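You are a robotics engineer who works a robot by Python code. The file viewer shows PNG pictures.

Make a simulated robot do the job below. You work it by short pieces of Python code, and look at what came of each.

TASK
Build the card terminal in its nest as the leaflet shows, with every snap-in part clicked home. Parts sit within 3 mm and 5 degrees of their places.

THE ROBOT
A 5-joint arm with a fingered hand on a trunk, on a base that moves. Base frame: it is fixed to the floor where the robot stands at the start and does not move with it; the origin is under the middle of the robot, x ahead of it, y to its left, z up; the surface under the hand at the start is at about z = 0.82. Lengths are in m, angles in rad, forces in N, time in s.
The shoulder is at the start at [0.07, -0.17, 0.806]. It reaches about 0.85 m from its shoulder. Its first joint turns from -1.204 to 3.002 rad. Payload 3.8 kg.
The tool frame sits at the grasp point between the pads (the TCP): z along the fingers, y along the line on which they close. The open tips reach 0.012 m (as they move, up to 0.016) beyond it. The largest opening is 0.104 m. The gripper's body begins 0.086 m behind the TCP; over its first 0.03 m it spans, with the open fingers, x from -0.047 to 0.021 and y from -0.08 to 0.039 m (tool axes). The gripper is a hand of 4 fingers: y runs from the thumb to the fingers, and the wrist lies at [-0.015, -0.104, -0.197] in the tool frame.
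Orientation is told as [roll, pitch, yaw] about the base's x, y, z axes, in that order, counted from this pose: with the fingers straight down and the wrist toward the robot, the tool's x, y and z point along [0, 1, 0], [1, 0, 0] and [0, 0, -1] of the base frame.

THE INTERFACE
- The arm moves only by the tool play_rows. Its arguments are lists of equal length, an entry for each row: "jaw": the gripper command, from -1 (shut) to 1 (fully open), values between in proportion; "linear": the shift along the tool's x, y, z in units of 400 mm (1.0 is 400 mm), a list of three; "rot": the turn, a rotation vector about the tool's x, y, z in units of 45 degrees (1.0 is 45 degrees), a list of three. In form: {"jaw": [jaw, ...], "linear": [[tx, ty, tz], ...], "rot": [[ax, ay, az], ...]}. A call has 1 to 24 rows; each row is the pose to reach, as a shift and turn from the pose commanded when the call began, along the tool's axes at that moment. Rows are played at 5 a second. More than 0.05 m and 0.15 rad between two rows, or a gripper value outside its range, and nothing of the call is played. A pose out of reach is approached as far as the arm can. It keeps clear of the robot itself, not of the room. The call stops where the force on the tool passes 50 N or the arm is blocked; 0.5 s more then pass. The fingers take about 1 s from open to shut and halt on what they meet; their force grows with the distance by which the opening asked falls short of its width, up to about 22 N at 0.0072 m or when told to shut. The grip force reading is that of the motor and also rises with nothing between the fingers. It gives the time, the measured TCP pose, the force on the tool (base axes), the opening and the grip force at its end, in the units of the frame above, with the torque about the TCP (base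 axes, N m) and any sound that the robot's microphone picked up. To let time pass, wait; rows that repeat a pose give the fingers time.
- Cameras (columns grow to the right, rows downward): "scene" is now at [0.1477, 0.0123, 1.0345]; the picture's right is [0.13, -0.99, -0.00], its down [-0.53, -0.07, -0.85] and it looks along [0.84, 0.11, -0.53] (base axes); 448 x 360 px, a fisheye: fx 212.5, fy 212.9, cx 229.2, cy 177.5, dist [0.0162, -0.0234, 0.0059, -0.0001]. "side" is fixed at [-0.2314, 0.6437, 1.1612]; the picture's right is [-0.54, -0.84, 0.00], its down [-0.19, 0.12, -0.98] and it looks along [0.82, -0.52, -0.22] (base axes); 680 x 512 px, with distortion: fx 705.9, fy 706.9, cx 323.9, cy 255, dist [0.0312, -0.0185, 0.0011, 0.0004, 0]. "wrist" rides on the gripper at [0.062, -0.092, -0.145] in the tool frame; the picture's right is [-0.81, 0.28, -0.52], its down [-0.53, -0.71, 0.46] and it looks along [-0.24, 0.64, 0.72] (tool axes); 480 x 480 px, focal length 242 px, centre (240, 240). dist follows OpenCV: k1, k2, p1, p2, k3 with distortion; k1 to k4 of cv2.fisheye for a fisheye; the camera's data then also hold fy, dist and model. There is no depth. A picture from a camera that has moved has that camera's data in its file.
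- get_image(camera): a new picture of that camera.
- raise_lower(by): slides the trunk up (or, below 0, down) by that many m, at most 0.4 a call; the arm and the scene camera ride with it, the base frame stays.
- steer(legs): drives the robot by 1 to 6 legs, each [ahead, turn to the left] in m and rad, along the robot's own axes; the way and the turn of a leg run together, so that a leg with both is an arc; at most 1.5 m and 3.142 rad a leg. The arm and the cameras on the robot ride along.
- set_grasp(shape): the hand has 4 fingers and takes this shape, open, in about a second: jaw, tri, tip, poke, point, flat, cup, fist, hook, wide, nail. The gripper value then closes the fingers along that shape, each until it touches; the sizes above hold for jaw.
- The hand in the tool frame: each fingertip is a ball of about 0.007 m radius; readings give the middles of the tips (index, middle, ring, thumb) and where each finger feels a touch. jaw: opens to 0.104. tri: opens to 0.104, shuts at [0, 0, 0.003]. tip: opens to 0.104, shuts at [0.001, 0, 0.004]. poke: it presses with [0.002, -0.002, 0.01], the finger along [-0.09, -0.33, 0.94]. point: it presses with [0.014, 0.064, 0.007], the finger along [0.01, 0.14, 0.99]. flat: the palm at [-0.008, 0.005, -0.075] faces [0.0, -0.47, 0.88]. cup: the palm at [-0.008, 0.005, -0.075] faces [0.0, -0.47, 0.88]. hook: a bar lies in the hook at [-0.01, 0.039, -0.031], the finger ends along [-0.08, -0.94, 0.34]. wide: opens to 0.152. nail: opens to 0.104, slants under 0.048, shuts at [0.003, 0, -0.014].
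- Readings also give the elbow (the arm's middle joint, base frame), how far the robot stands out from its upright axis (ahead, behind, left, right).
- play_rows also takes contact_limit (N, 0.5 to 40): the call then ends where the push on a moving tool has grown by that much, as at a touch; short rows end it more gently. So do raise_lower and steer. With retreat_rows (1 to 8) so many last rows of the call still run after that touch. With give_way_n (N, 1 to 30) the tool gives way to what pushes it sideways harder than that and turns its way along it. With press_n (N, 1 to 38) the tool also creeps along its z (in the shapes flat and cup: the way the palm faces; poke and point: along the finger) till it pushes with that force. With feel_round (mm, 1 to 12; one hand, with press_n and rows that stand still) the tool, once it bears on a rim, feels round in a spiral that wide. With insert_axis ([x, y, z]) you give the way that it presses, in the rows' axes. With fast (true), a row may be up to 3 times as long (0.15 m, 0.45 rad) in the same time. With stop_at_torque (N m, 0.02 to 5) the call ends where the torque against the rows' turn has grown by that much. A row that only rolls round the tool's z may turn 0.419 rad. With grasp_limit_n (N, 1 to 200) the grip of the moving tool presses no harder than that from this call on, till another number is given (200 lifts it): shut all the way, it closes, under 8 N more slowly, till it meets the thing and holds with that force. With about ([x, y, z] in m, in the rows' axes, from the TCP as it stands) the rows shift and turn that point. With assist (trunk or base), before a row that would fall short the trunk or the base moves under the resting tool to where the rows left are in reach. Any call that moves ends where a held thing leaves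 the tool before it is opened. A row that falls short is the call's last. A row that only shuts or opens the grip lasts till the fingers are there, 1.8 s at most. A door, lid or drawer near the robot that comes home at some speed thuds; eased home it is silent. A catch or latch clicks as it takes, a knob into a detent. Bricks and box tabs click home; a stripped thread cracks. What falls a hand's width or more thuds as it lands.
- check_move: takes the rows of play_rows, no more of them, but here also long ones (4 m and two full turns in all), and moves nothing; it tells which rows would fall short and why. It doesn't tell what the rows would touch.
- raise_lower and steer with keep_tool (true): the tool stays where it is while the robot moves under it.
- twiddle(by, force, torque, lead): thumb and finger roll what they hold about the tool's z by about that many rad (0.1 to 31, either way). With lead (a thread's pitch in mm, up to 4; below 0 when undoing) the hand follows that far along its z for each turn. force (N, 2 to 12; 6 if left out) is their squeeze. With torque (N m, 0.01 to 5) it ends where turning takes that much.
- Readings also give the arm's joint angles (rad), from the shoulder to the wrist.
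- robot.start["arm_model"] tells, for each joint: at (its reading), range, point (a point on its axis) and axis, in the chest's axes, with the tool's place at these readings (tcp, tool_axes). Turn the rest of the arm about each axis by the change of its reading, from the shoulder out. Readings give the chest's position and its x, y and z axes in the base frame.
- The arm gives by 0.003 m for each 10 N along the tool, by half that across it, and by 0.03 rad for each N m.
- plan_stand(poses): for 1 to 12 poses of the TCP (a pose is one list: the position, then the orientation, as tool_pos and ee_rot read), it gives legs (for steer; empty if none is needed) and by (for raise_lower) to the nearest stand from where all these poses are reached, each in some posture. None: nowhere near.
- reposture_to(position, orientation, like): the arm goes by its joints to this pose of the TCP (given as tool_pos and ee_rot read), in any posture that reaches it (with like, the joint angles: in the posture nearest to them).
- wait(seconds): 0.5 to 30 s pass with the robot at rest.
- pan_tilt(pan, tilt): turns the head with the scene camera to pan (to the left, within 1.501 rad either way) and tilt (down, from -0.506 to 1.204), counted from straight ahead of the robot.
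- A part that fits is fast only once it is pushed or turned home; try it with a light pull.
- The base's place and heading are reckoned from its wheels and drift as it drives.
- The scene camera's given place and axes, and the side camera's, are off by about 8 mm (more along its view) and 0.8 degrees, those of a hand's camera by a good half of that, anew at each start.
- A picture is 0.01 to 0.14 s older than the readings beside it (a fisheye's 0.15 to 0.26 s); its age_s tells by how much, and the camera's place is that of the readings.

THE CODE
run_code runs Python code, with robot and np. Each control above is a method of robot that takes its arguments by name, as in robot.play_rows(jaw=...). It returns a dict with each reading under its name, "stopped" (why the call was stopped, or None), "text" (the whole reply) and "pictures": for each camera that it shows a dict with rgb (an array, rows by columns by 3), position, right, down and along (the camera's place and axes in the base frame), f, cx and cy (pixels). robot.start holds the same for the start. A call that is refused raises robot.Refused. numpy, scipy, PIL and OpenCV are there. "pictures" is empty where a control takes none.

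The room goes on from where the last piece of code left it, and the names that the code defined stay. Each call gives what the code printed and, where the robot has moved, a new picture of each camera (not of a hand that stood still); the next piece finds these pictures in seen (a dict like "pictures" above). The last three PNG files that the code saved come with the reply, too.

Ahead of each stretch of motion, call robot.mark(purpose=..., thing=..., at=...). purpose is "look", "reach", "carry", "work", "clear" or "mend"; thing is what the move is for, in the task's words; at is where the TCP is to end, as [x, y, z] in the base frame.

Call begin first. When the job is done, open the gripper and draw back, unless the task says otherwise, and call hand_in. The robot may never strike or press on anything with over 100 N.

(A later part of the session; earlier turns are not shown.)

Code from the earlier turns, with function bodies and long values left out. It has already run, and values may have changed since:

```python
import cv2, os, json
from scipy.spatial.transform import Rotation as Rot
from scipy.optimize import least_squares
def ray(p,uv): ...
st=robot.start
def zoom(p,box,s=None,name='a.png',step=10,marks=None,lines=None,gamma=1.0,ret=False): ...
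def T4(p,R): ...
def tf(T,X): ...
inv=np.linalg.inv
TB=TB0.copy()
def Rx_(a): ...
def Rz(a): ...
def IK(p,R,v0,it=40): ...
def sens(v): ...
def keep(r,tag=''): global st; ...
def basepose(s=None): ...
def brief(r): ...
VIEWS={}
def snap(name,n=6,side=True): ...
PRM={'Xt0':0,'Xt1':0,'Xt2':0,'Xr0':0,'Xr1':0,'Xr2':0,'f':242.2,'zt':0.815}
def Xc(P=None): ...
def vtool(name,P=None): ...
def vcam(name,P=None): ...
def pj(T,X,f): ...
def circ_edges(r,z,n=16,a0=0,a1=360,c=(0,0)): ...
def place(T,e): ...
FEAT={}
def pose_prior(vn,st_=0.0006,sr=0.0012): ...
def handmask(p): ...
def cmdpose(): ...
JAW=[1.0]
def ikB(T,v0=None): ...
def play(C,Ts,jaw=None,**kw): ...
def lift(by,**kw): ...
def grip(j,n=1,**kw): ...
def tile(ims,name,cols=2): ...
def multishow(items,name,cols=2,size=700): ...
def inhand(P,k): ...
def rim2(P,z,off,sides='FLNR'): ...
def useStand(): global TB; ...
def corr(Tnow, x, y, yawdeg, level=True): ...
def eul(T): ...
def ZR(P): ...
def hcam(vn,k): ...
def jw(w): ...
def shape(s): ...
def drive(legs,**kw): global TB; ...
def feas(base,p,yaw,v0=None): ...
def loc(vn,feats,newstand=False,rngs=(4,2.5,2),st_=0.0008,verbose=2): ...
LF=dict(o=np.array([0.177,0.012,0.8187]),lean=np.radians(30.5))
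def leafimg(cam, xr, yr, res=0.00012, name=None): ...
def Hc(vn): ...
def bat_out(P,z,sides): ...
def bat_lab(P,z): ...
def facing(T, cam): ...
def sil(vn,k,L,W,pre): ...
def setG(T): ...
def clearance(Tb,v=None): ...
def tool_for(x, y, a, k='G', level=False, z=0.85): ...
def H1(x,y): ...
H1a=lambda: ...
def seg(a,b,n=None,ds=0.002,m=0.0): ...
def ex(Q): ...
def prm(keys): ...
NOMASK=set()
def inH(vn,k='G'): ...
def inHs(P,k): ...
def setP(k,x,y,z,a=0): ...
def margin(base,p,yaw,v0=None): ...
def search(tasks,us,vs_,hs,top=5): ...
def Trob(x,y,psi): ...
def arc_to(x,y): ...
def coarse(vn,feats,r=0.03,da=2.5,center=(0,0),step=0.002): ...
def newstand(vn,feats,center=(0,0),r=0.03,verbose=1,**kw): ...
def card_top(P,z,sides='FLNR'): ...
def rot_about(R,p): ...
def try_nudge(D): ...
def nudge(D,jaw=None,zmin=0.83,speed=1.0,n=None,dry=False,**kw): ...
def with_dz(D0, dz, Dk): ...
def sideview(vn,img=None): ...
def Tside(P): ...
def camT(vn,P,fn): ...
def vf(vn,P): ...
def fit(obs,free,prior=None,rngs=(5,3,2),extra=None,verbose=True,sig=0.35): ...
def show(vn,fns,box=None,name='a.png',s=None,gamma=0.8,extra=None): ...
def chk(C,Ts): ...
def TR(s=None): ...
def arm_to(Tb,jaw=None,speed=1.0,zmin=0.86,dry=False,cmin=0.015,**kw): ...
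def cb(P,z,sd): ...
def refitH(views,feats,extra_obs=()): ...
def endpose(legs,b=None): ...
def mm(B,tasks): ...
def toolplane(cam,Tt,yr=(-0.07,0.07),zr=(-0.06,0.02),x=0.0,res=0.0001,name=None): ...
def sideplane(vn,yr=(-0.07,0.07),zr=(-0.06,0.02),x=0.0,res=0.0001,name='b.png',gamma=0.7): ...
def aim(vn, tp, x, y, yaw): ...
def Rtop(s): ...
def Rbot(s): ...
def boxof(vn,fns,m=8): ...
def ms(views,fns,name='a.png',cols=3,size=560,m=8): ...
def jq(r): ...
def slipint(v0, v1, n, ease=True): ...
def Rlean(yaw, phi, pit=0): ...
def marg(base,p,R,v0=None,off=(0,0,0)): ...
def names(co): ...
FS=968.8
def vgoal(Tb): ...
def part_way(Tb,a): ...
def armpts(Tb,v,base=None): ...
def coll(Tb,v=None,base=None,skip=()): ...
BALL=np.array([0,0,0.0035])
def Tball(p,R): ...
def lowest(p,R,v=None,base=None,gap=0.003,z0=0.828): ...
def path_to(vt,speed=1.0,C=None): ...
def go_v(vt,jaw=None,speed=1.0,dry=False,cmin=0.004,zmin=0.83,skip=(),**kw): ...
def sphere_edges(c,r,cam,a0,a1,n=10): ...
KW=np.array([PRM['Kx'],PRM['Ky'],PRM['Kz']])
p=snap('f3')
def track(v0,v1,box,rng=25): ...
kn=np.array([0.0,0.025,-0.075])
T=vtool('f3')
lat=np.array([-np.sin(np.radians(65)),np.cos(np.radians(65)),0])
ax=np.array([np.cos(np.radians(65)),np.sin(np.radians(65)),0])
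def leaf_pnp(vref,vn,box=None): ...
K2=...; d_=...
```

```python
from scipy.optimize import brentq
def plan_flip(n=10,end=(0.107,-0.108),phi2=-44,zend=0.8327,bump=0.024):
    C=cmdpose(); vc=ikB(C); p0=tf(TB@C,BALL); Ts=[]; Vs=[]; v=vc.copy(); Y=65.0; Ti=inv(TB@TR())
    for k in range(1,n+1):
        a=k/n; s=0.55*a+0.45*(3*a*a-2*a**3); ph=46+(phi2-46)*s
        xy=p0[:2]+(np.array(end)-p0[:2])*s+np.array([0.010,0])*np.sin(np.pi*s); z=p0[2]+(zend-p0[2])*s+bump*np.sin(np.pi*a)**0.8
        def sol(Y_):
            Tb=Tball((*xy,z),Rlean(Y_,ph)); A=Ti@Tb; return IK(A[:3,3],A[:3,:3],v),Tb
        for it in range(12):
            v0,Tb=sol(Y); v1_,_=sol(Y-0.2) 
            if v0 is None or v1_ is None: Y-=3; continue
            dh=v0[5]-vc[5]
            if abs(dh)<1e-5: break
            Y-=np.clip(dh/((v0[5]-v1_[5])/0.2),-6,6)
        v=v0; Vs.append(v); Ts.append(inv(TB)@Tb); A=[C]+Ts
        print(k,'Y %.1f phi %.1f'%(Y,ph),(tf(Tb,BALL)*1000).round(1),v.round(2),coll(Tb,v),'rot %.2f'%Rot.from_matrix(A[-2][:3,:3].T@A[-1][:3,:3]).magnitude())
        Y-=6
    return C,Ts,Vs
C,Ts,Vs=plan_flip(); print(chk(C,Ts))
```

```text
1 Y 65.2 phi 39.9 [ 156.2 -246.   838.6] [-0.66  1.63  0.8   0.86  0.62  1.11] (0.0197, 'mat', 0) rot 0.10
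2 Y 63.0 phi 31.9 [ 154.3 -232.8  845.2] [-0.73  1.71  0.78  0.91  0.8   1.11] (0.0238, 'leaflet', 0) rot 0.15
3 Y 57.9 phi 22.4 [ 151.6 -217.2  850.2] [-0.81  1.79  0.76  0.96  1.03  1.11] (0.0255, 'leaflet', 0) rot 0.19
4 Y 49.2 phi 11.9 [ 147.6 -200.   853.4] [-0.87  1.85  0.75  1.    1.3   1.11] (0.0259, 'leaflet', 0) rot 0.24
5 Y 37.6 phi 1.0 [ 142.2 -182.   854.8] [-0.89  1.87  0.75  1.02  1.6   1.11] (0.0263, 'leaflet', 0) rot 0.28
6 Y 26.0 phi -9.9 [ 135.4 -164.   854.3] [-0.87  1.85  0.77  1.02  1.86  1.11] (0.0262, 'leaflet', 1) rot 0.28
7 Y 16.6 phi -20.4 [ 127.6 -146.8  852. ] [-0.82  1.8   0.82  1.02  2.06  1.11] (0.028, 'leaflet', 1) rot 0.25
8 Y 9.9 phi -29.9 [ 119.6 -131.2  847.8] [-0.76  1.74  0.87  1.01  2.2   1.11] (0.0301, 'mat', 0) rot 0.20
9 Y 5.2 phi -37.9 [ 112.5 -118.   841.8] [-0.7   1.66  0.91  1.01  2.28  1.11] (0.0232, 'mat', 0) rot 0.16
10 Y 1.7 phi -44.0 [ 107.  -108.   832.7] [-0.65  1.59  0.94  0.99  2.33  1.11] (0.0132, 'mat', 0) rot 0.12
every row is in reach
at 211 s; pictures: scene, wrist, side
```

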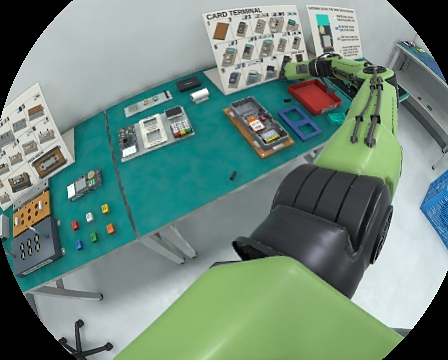

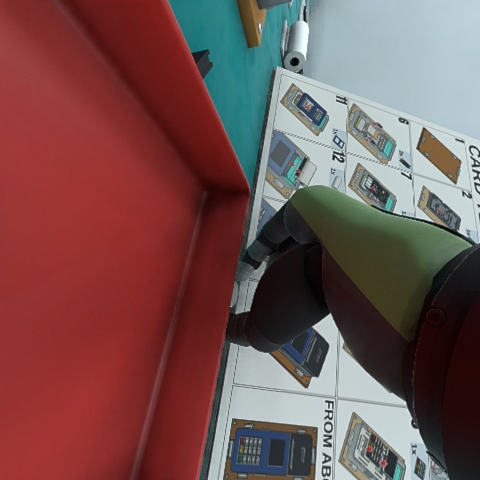

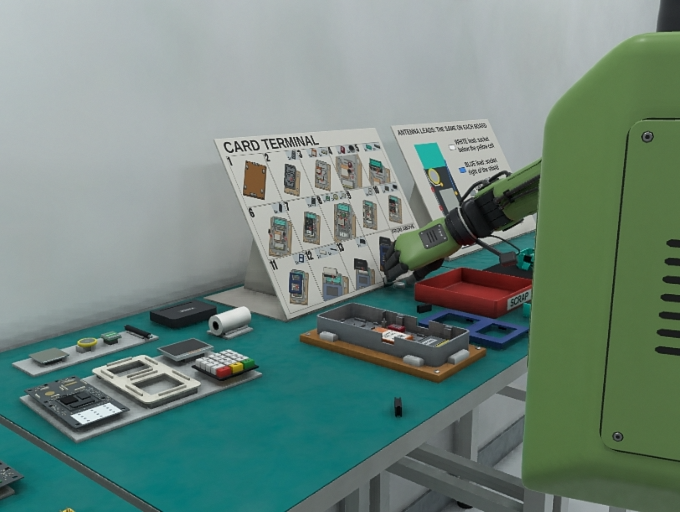

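```python
import io,contextlib
with contextlib.redirect_stdout(io.StringIO()): C,Ts,Vs=plan_flip(phi2=-48)
print(Vs[-1].round(2),coll(TB@Ts[-1],Vs[-1]))
def rows_of(C,Ts):
    Ci=inv(C); return [((Ci@T_)[:3,3]/0.4).tolist() for T_ in Ts],[(Rot.from_matrix((Ci@T_)[:3,:3]).as_rotvec()/(np.pi/4)).tolist() for T_ in Ts]
lin,rot=rows_of(C,Ts+[Ts[-1]]*2); js=[-1.0]*11+[jw(0.027)]
grip(-1,grasp_limit_n=1.3)
if 0.013<st['gripper_width']<0.0215 and st.get('touch'):
    r=keep(robot.play_rows(jaw=js,linear=lin,rot=rot,fast=True),'flip'); JAW[0]=js[-1]; brief(r)
p=snap('f4'); sideview('f4')
zoom(p,(180,230,300,350),8,'a.png',10); zoom(p['side'],(330,260,440,330),12,'b.png',10)
```

```text
[-0.62  1.55  0.94  0.99  2.38  1.11] (0.0115, 'mat', 6)
t 211.8 stop None | tcp [ 154.5 -253.8  831.5] rpy [-45.95   0.    65.39] | F [-0.3, -0.1, 2.4] M [0.01, -0.01, -0.04] | w 0.0119 gf 1.1 | base [-470.1  315.5] 18.61 chest 1.104
   >> mean force: [-0.19, 0.1, 1.97]
   >> touch: [[0.0027, 0.0149, 0.01], -, -, [0.0008, -0.0094, 0.0054]]
   >> joints allow a turn about the tool's z of: [0.0, 0.0]
   tips [[-0.0002, 0.0156, 0.0042], [-0.0082, -0.0032, -0.0469], [-0.0248, -0.0071, -0.055], [-0.0001, -0.0167, 0.0033]]
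at 212 s; pictures: scene, wrist, side, a.png, b.png
```

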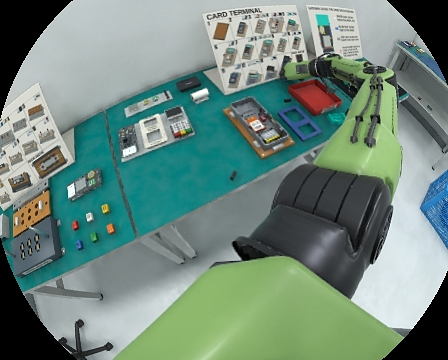

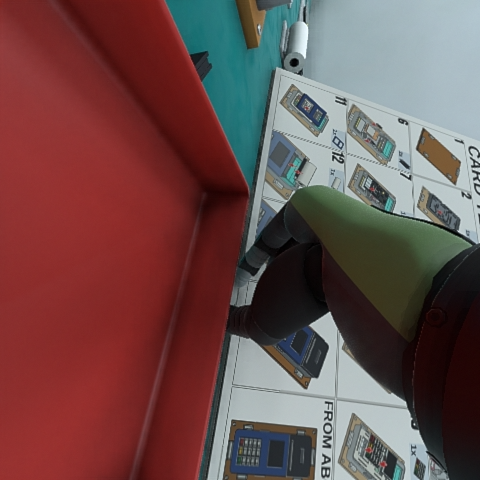

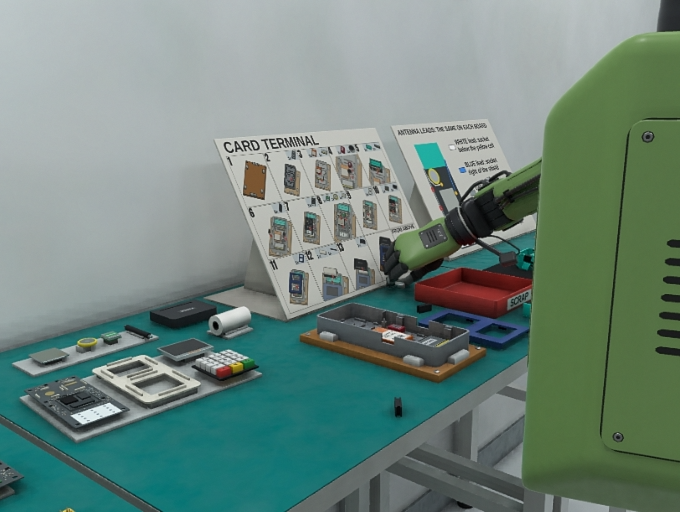

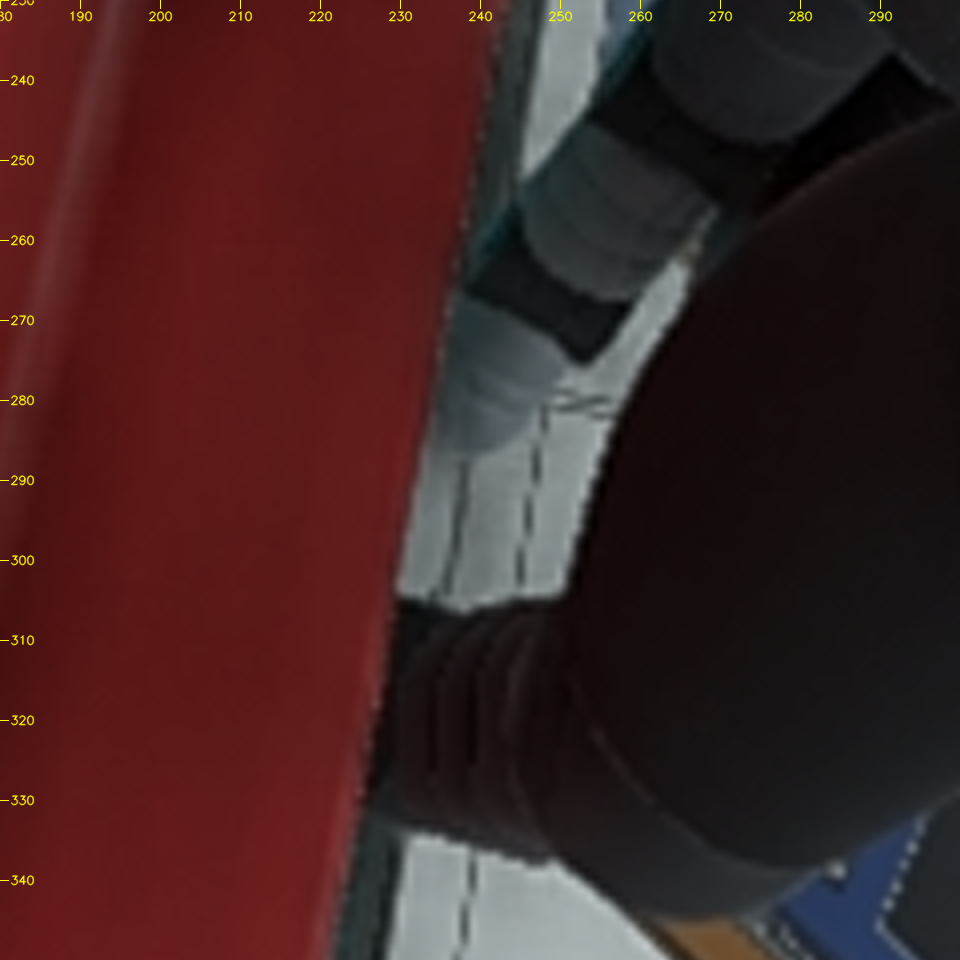

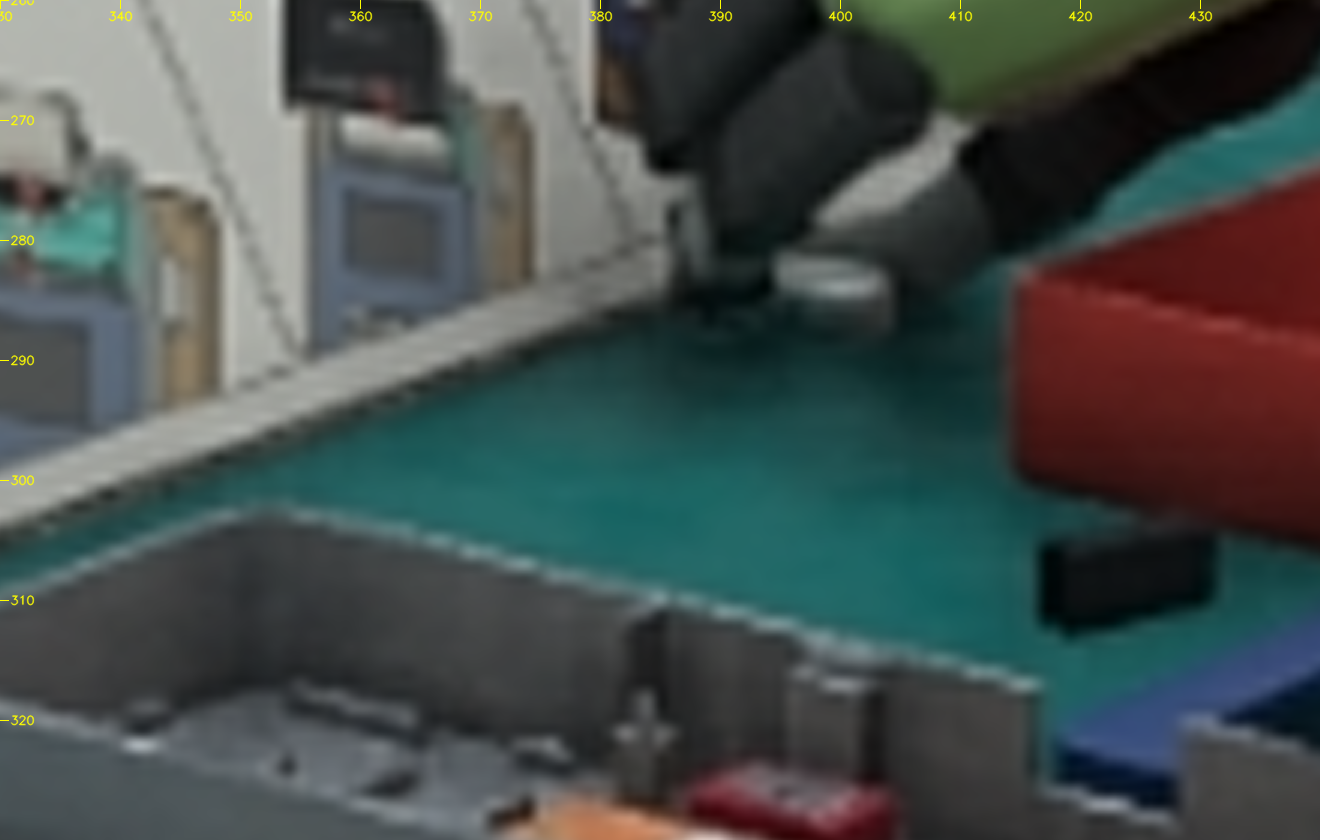

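```python
r=keep(robot.wait(seconds=0.5),'wait'); brief(r); print(r['fingertips'])
```

```text
t 212.3 stop None | tcp [ 154.7 -253.8  831.4] rpy [-45.95   0.    65.39] | F [-0.6, 1.0, 2.5] M [0.06, 0.01, 0.03] | w 0.012 gf 1.6 | base [-470.3  315.5] 18.62 chest 1.104
   >> mean force: [0.36, 1.01, 3.12]
   >> touch: [[0.0022, 0.0132, 0.0105], -, -, [0.0011, -0.0114, 0.0052]]
[[-0.0001, 0.0134, 0.0049], [-0.0098, -0.0034, -0.0492], [-0.0253, -0.0072, -0.0573], [-0.0001, -0.0167, 0.0033]]
at 212 s; pictures: scene, wrist, side
```

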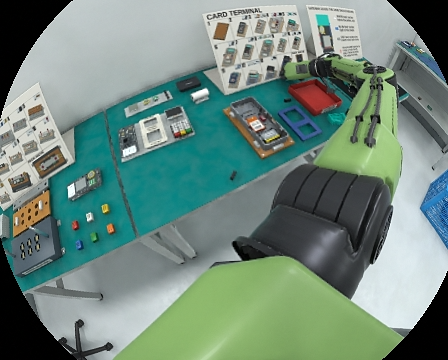

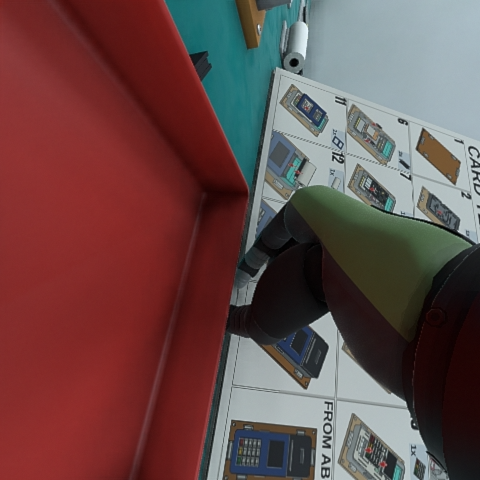

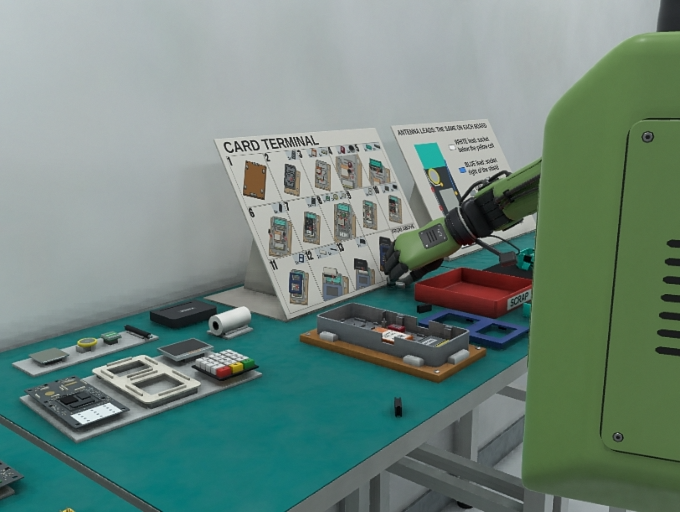

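```python
r=keep(robot.play_rows(jaw=js,linear=lin,rot=rot,fast=True),'flip'); JAW[0]=js[-1]; brief(r); print(r['fingertips'])
p=snap('f5'); sideview('f5')
zoom(p,(180,230,300,350),8,'a.png',10); zoom(p['side'],(330,260,440,330),12,'b.png',10)
```

```text
t 216.4 stop None | tcp [ 106.3 -110.   835.2] rpy [48.01  0.11 -1.25] | F [0.9, -0.2, 0.5] M [0.0, 0.03, -0.01] | w 0.0283 gf 0.1 | base [-470.2  315.6] 18.61 chest 1.107
   >> mean force: [0.05, 0.01, -0.23]
   >> joints allow a turn about the tool's z of: [0.0, 0.0]
[[-0.0005, 0.0203, 0.0039], [-0.0084, -0.0034, -0.0478], [-0.0257, -0.0076, -0.0554], [0.0003, -0.0212, 0.0035]]
at 216 s; pictures: scene, wrist, side, a.png, b.png
```

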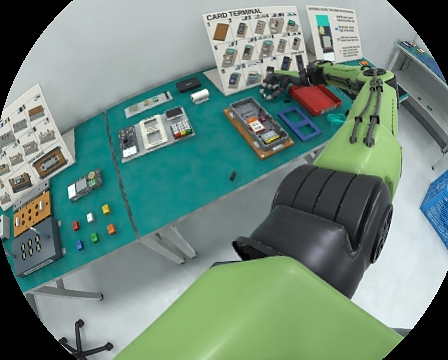

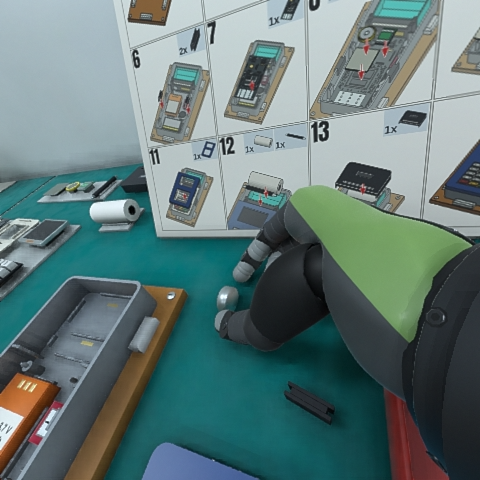

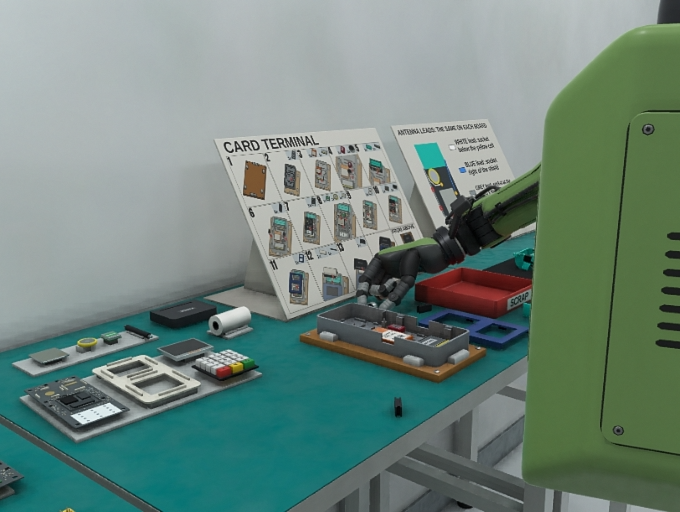

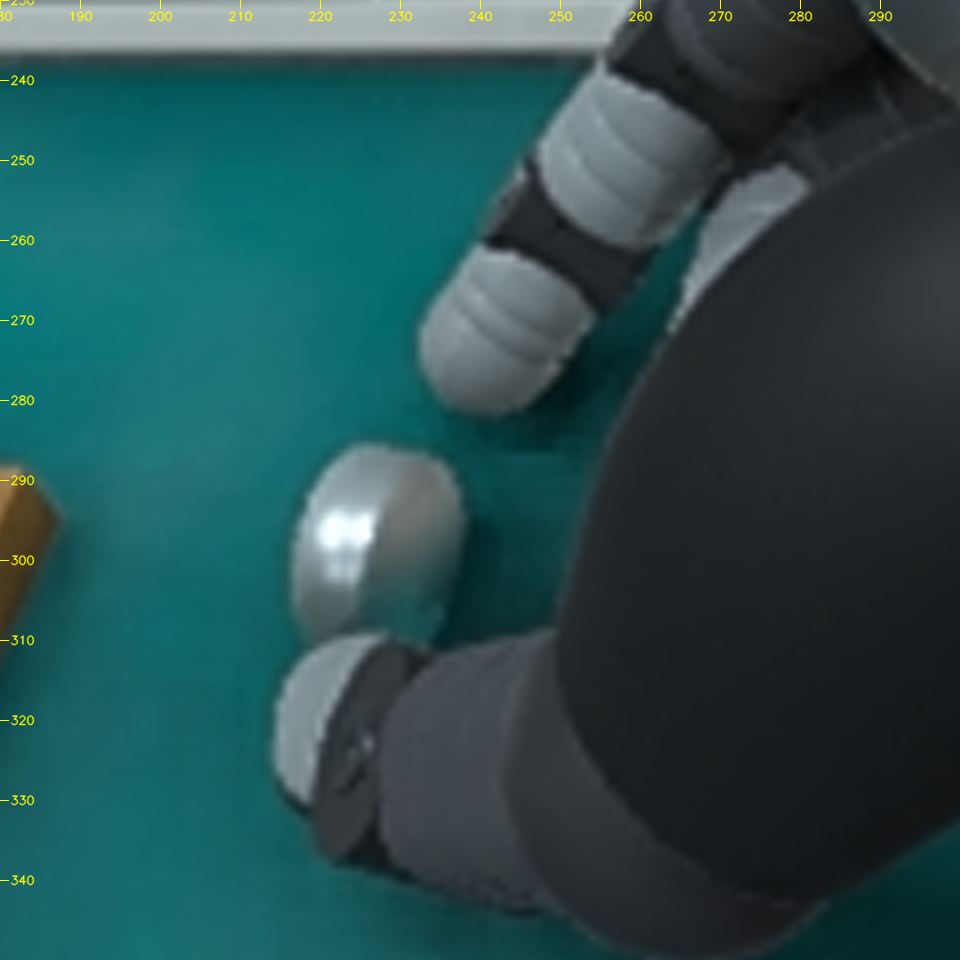

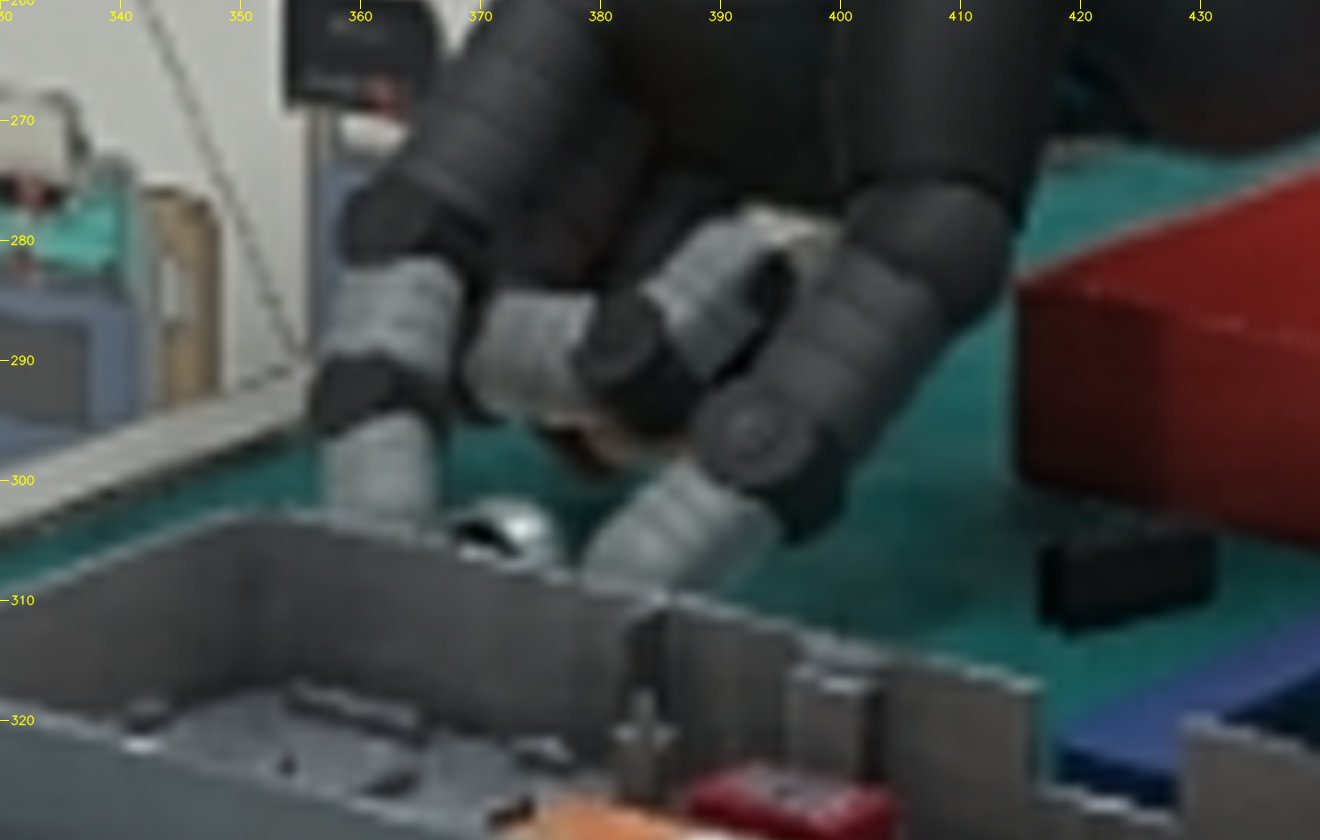

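```python
loc('f5',['rim1i','nR','nFr','sFR','leafB','B1lab'],st_=0.003,rngs=(5,3,2),verbose=2)
setP('W',0.107,-0.107,0.8305); PRM['Wt']=0.0068
def Wt(P): return T4([P['Wx'],P['Wy'],P['Wz']],Rz(P['Wa'])@Rx_(np.pi/2))
FEAT['Wsil']=(lambda P: place(Wt(P),circ_edges(0.010,0,12,-40,100)),(0.9,0.1,0.1),10); NOMASK.add('Wsil')
FEAT['Wdk']=(lambda P: place(Wt(P),circ_edges(0.010,-P['Wt'],12,50,190)),'any',10); NOMASK.add('Wdk')
multishow([('f5',['Wsil','Wdk'],(200,270,260,330)),('f5',['rim1i','nR','nFr','sFR','leafB','B1lab'],(0,200,280,480))],'a.png',2,800)
```

```text
f5:rim1i 42/78 0.44 | f5:nR 16/30 0.28 | f5:nFr 8/8 0.23 | f5:sFR 9/10 0.30 | f5:leafB 13/50 0.05 | f5:B1lab 11/40 0.36
f5.t0=1.70(0.17)  f5.t1=-0.19(0.24)  f5.t2=-1.32(0.22)  f5.r0=0.01(0.08)  f5.r1=-0.06(0.07)  f5.r2=0.05(0.07)
at 216 s; pictures: a.png
```

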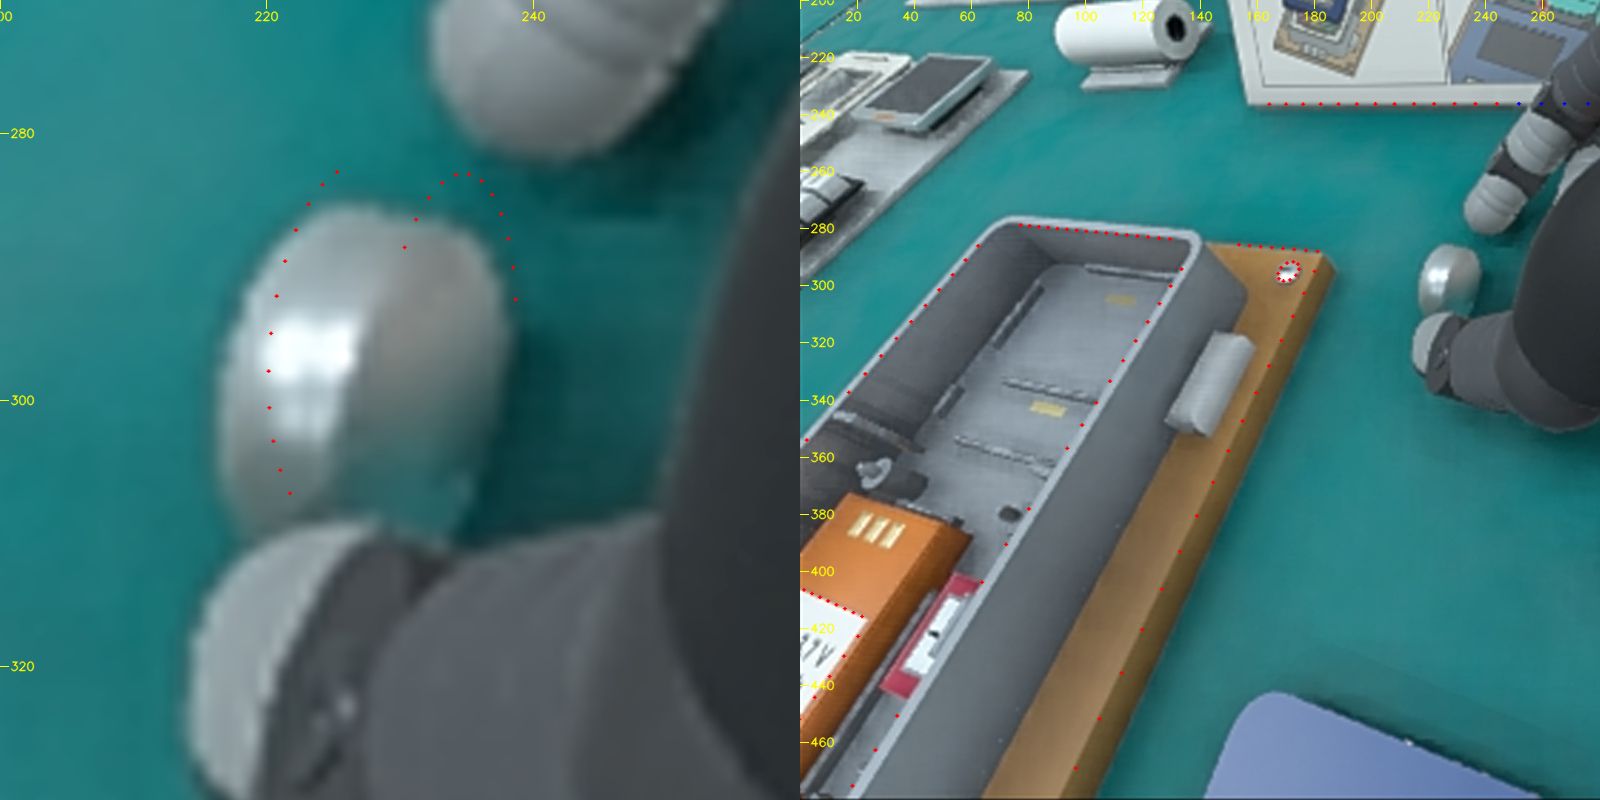

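```python
PRM['Wx']=0.104; PRM['Wy']=-0.1055; PRM['Wz']=0.830
fit([('f5','Wsil'),('f5','Wdk')],['Wx','Wy','Wa','Wt'],{'Wa':(0,0.1),'Wt':(0.007,0.001)},rngs=(3,2,1.5))
def plan_pts(pts,Rf,a0,step=0.2,off=BALL,verbose=True):
    # pts: places of the tool point off; Rf(k,a): orientation with one free angle a, solved so that the trunk need not move
    C=cmdpose(); vc=ikB(C); Ts=[]; Vs=[]; v=vc.copy(); a=a0; Ti=inv(TB@TR())
    for k,p_ in enumerate(pts):
        def sol(a_):
            R_=Rf(k,a_); Tb=T4(np.array(p_)-R_@off,R_); A=Ti@Tb; return IK(A[:3,3],A[:3,:3],v),Tb
        for it in range(15):
            v0,Tb=sol(a); v1_,_=sol(a-step); dh=v0[5]-vc[5]
            if abs(dh)<1e-5: break
            a-=np.clip(dh/((v0[5]-v1_[5])/step),-5,5)
        v=v0; Vs.append(v); Ts.append(inv(TB)@Tb); A=[C]+Ts
        if verbose: print(k,'free %.1f'%a,(tf(Tb,off)*1000).round(1),v.round(2),coll(Tb,v),'rot %.2f'%Rot.from_matrix(A[-2][:3,:3].T@A[-1][:3,:3]).magnitude())
    return C,Ts,Vs
dv=np.array([PRM['f5.t0'],PRM['f5.t1'],PRM['f5.t2']]); uW=PRM['Wx']-dv[0]; vD=PRM['Wy']+PRM['Wt']-dv[1]; print(uW,vD)
p0=tf(TB@cmdpose(),BALL); print(p0)
pts=[p0+[0,0,0.002],(uW+0.001,p0[1]+0.004,0.843),(uW,vD+0.005,0.846),(uW,vD+0.014,0.840),(uW,vD+0.014,0.840),(uW,vD+0.007,0.839),(uW,vD,0.839),(uW,vD-0.006,0.839)]
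C,Ts,Vs=plan_pts(pts,lambda k,a: Rlean(a,-48),-1); print(chk(C,Ts))
```

```text
f5:Wsil 8/12 0.28 | f5:Wdk 12/12 0.14
Wx=103.59(0.29)  Wy=-106.22(0.55)  Wa=-5.91(3.03)  Wt=7.53(0.63)
0.10188250428867325 -0.09849268771391585
[ 0.107  -0.1079  0.8333]
0 free -1.0 [ 107.  -107.9  835.3] [-0.62  1.55  0.94  1.    2.38  1.11] (0.0141, 'mat', 6) rot 0.00
1 free 1.8 [ 102.9 -103.9  843. ] [-0.62  1.57  0.93  1.05  2.37  1.11] (0.0218, 'mat', 6) rot 0.05
2 free 4.0 [101.9 -93.5 846. ] [-0.63  1.58  0.95  1.06  2.36  1.11] (0.0248, 'mat', 6) rot 0.04
3 free 4.4 [101.9 -84.5 840. ] [-0.63  1.58  0.98  1.03  2.35  1.11] (0.0188, 'mat', 6) rot 0.01
4 free 4.4 [101.9 -84.5 840. ] [-0.63  1.58  0.98  1.03  2.35  1.11] (0.0188, 'mat', 6) rot 0.00
5 free 3.3 [101.9 -91.5 839. ] [-0.63  1.57  0.97  1.03  2.35  1.11] (0.0178, 'mat', 6) rot 0.02
6 free 2.3 [101.9 -98.5 839. ] [-0.62  1.57  0.95  1.04  2.36  1.11] (0.0178, 'mat', 6) rot 0.02
7 free 1.4 [ 101.9 -104.5  839. ] [-0.62  1.56  0.93  1.04  2.36  1.11] (0.0178, 'mat', 6) rot 0.02
every row is in reach
at 216 s; pictures: scene, wrist, side
```

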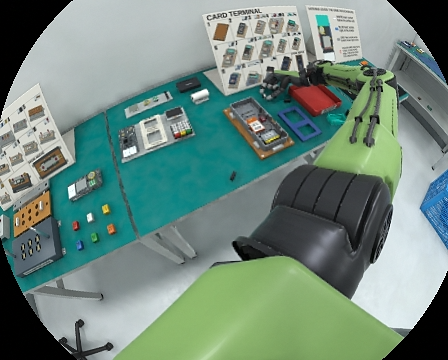

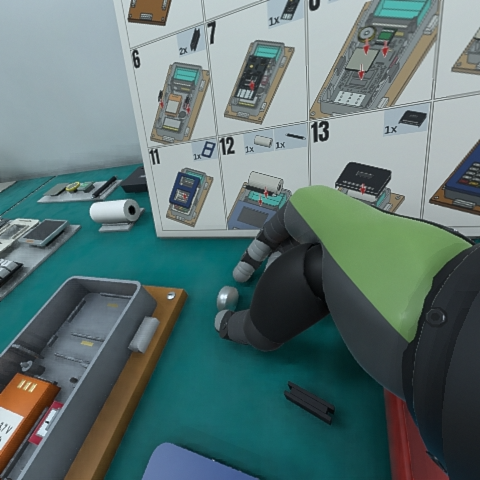

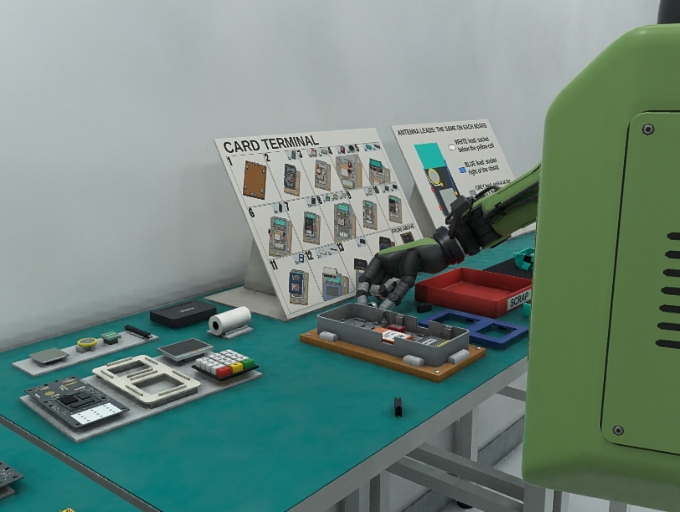

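```python
lin,rot=rows_of(C,[C]+Ts[:5]); js=[jw(0.042)]*5+[jw(0.001)]
r=keep(robot.play_rows(jaw=js,linear=lin,rot=rot,grasp_limit_n=8),'rows'); JAW[0]=js[-1]; brief(r); print(r['fingertips'])
p=snap('f6'); sideview('f6')
zoom(p,(180,230,300,350),8,'a.png',10); zoom(p['side'],(330,260,440,330),12,'b.png',10)
```

```text
t 220.5 stop None | tcp [101.6 -87.1 842.4] rpy [48.01 -0.06  4.37] | F [-0.1, 0.2, -0.8] M [-0.02, -0.01, -0.03] | w 0.0 gf 7.9 | base [-470.3  315.7] 18.61 chest 1.107
   >> joints allow a turn about the tool's z of: [0.0, 0.0]
[[0.0007, 0.0061, 0.0034], [-0.0084, -0.0034, -0.0478], [-0.0251, -0.0074, -0.0566], [0.0002, -0.0049, 0.0031]]
at 220 s; pictures: scene, wrist, side, a.png, b.png
```

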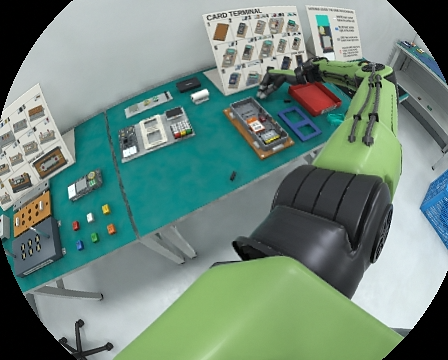

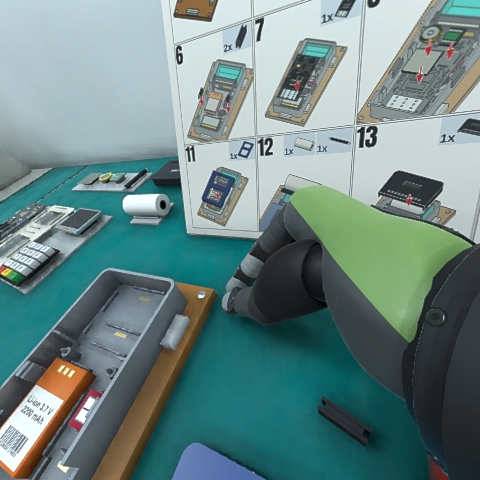

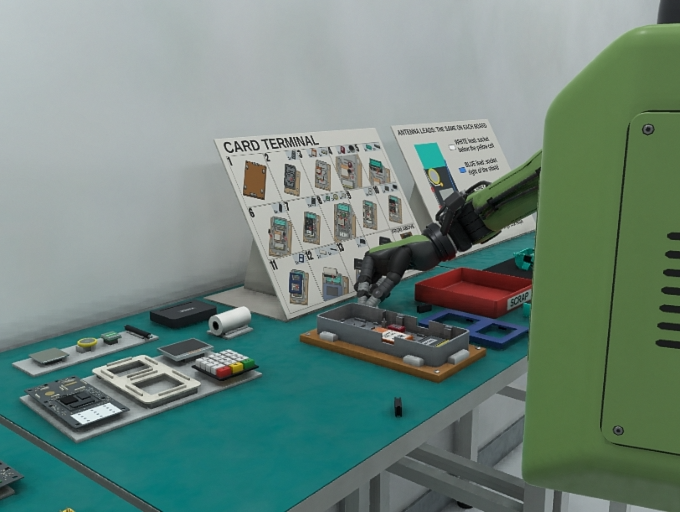

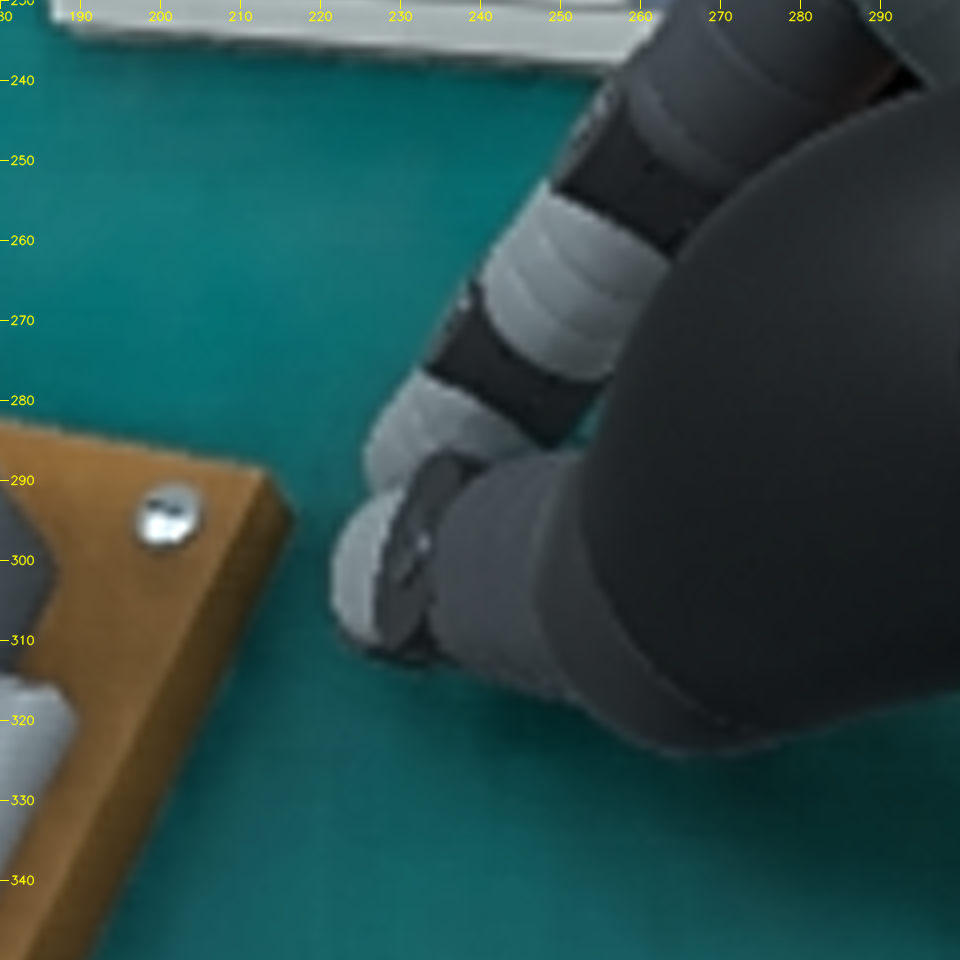

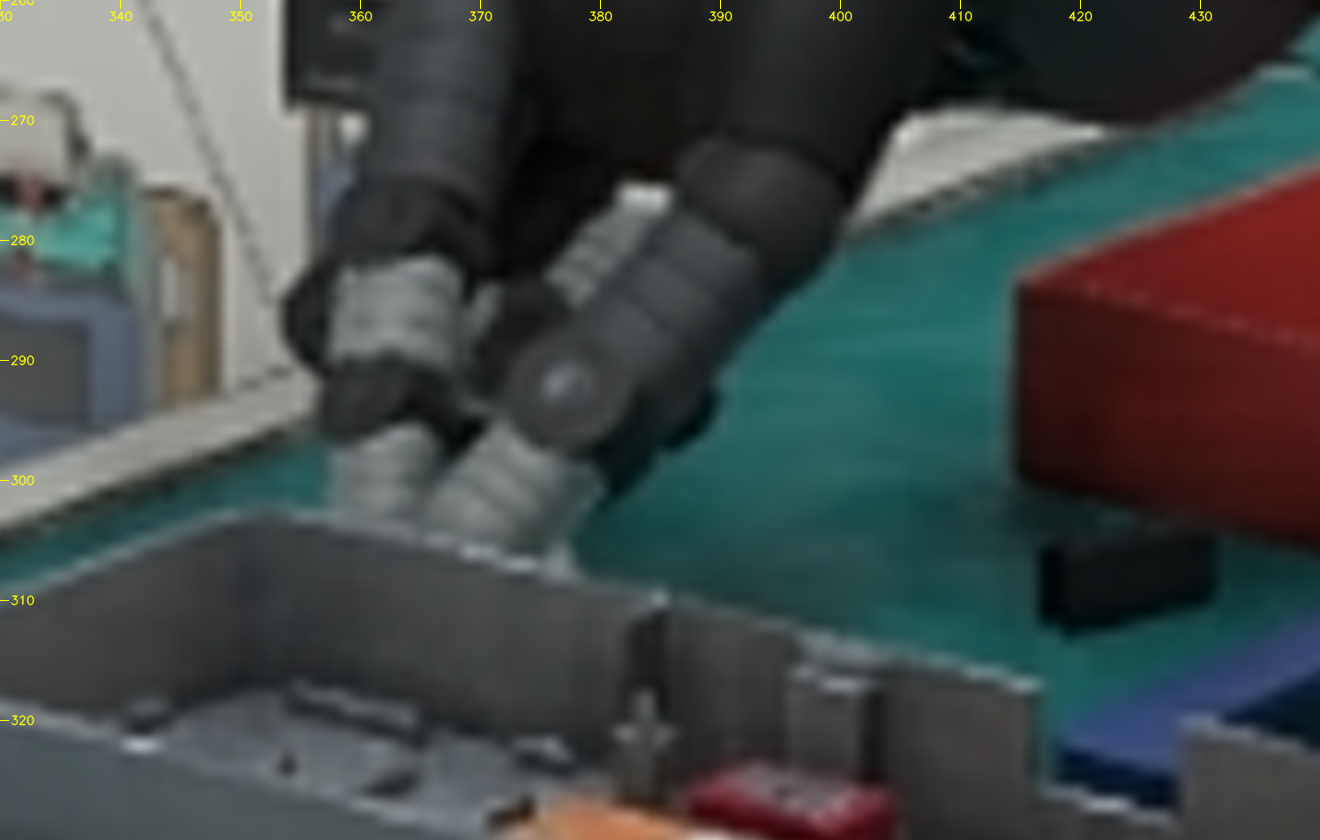

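```python
C,Ts,Vs=plan_pts(pts[5:],lambda k,a: Rlean(a,-48),4,verbose=False)
r=play(C,Ts); brief(r)
b=basepose(); B=(b[0],b[1],np.degrees(b[2]))
for Y in (0,10,20): 
    m,v=margin(B,(0.102,-0.118,0.83),Y); print(Y,round(m,2),v.round(2),sens(v))
m,v=margin(B,(-0.027,-0.024,0.83),0); print(round(m,2),v.round(2))
m,v3=margin(B,(0.102,-0.118,0.83),0); go_v(v3,dry=True)
p=snap('f7'); zoom(p['side'],(330,260,440,330),12,'b.png',10)
```

```text
t 221.6 stop None | tcp [ 103.1 -105.4  841.2] rpy [48.13  0.    1.44] | F [-0.4, -0.5, 0.2] M [-0.03, -0.02, 0.0] | w 0.0 gf 7.8 | base [-470.3  315.7] 18.61 chest 1.107
   >> joints allow a turn about the tool's z of: [0.0, 0.0]
0 0.41 [-0.99  1.75  1.42 -0.04  2.02  1.24] dq/dxy 3.7 dq/dyaw 1.1 dh/dx -0.68 dh/dy 0.32 dh/dyaw -0.04
10 0.42 [-0.94  1.72  1.36  0.12  1.84  1.23] dq/dxy 3.8 dq/dyaw 1.0 dh/dx -0.78 dh/dy 0.41 dh/dyaw -0.05
20 0.41 [-0.92  1.72  1.29  0.3   1.7   1.22] dq/dxy 3.9 dq/dyaw 1.0 dh/dx -0.86 dh/dy 0.53 dh/dyaw -0.07
0.21 [-0.9   1.33  1.87 -0.5   1.58  1.31]
rows 8 z min 0.6950 max 0.8268 end 0.6950 (-0.024, 'mat', 16) every row is in reach
at 222 s; pictures: scene, wrist, side, b.png
```

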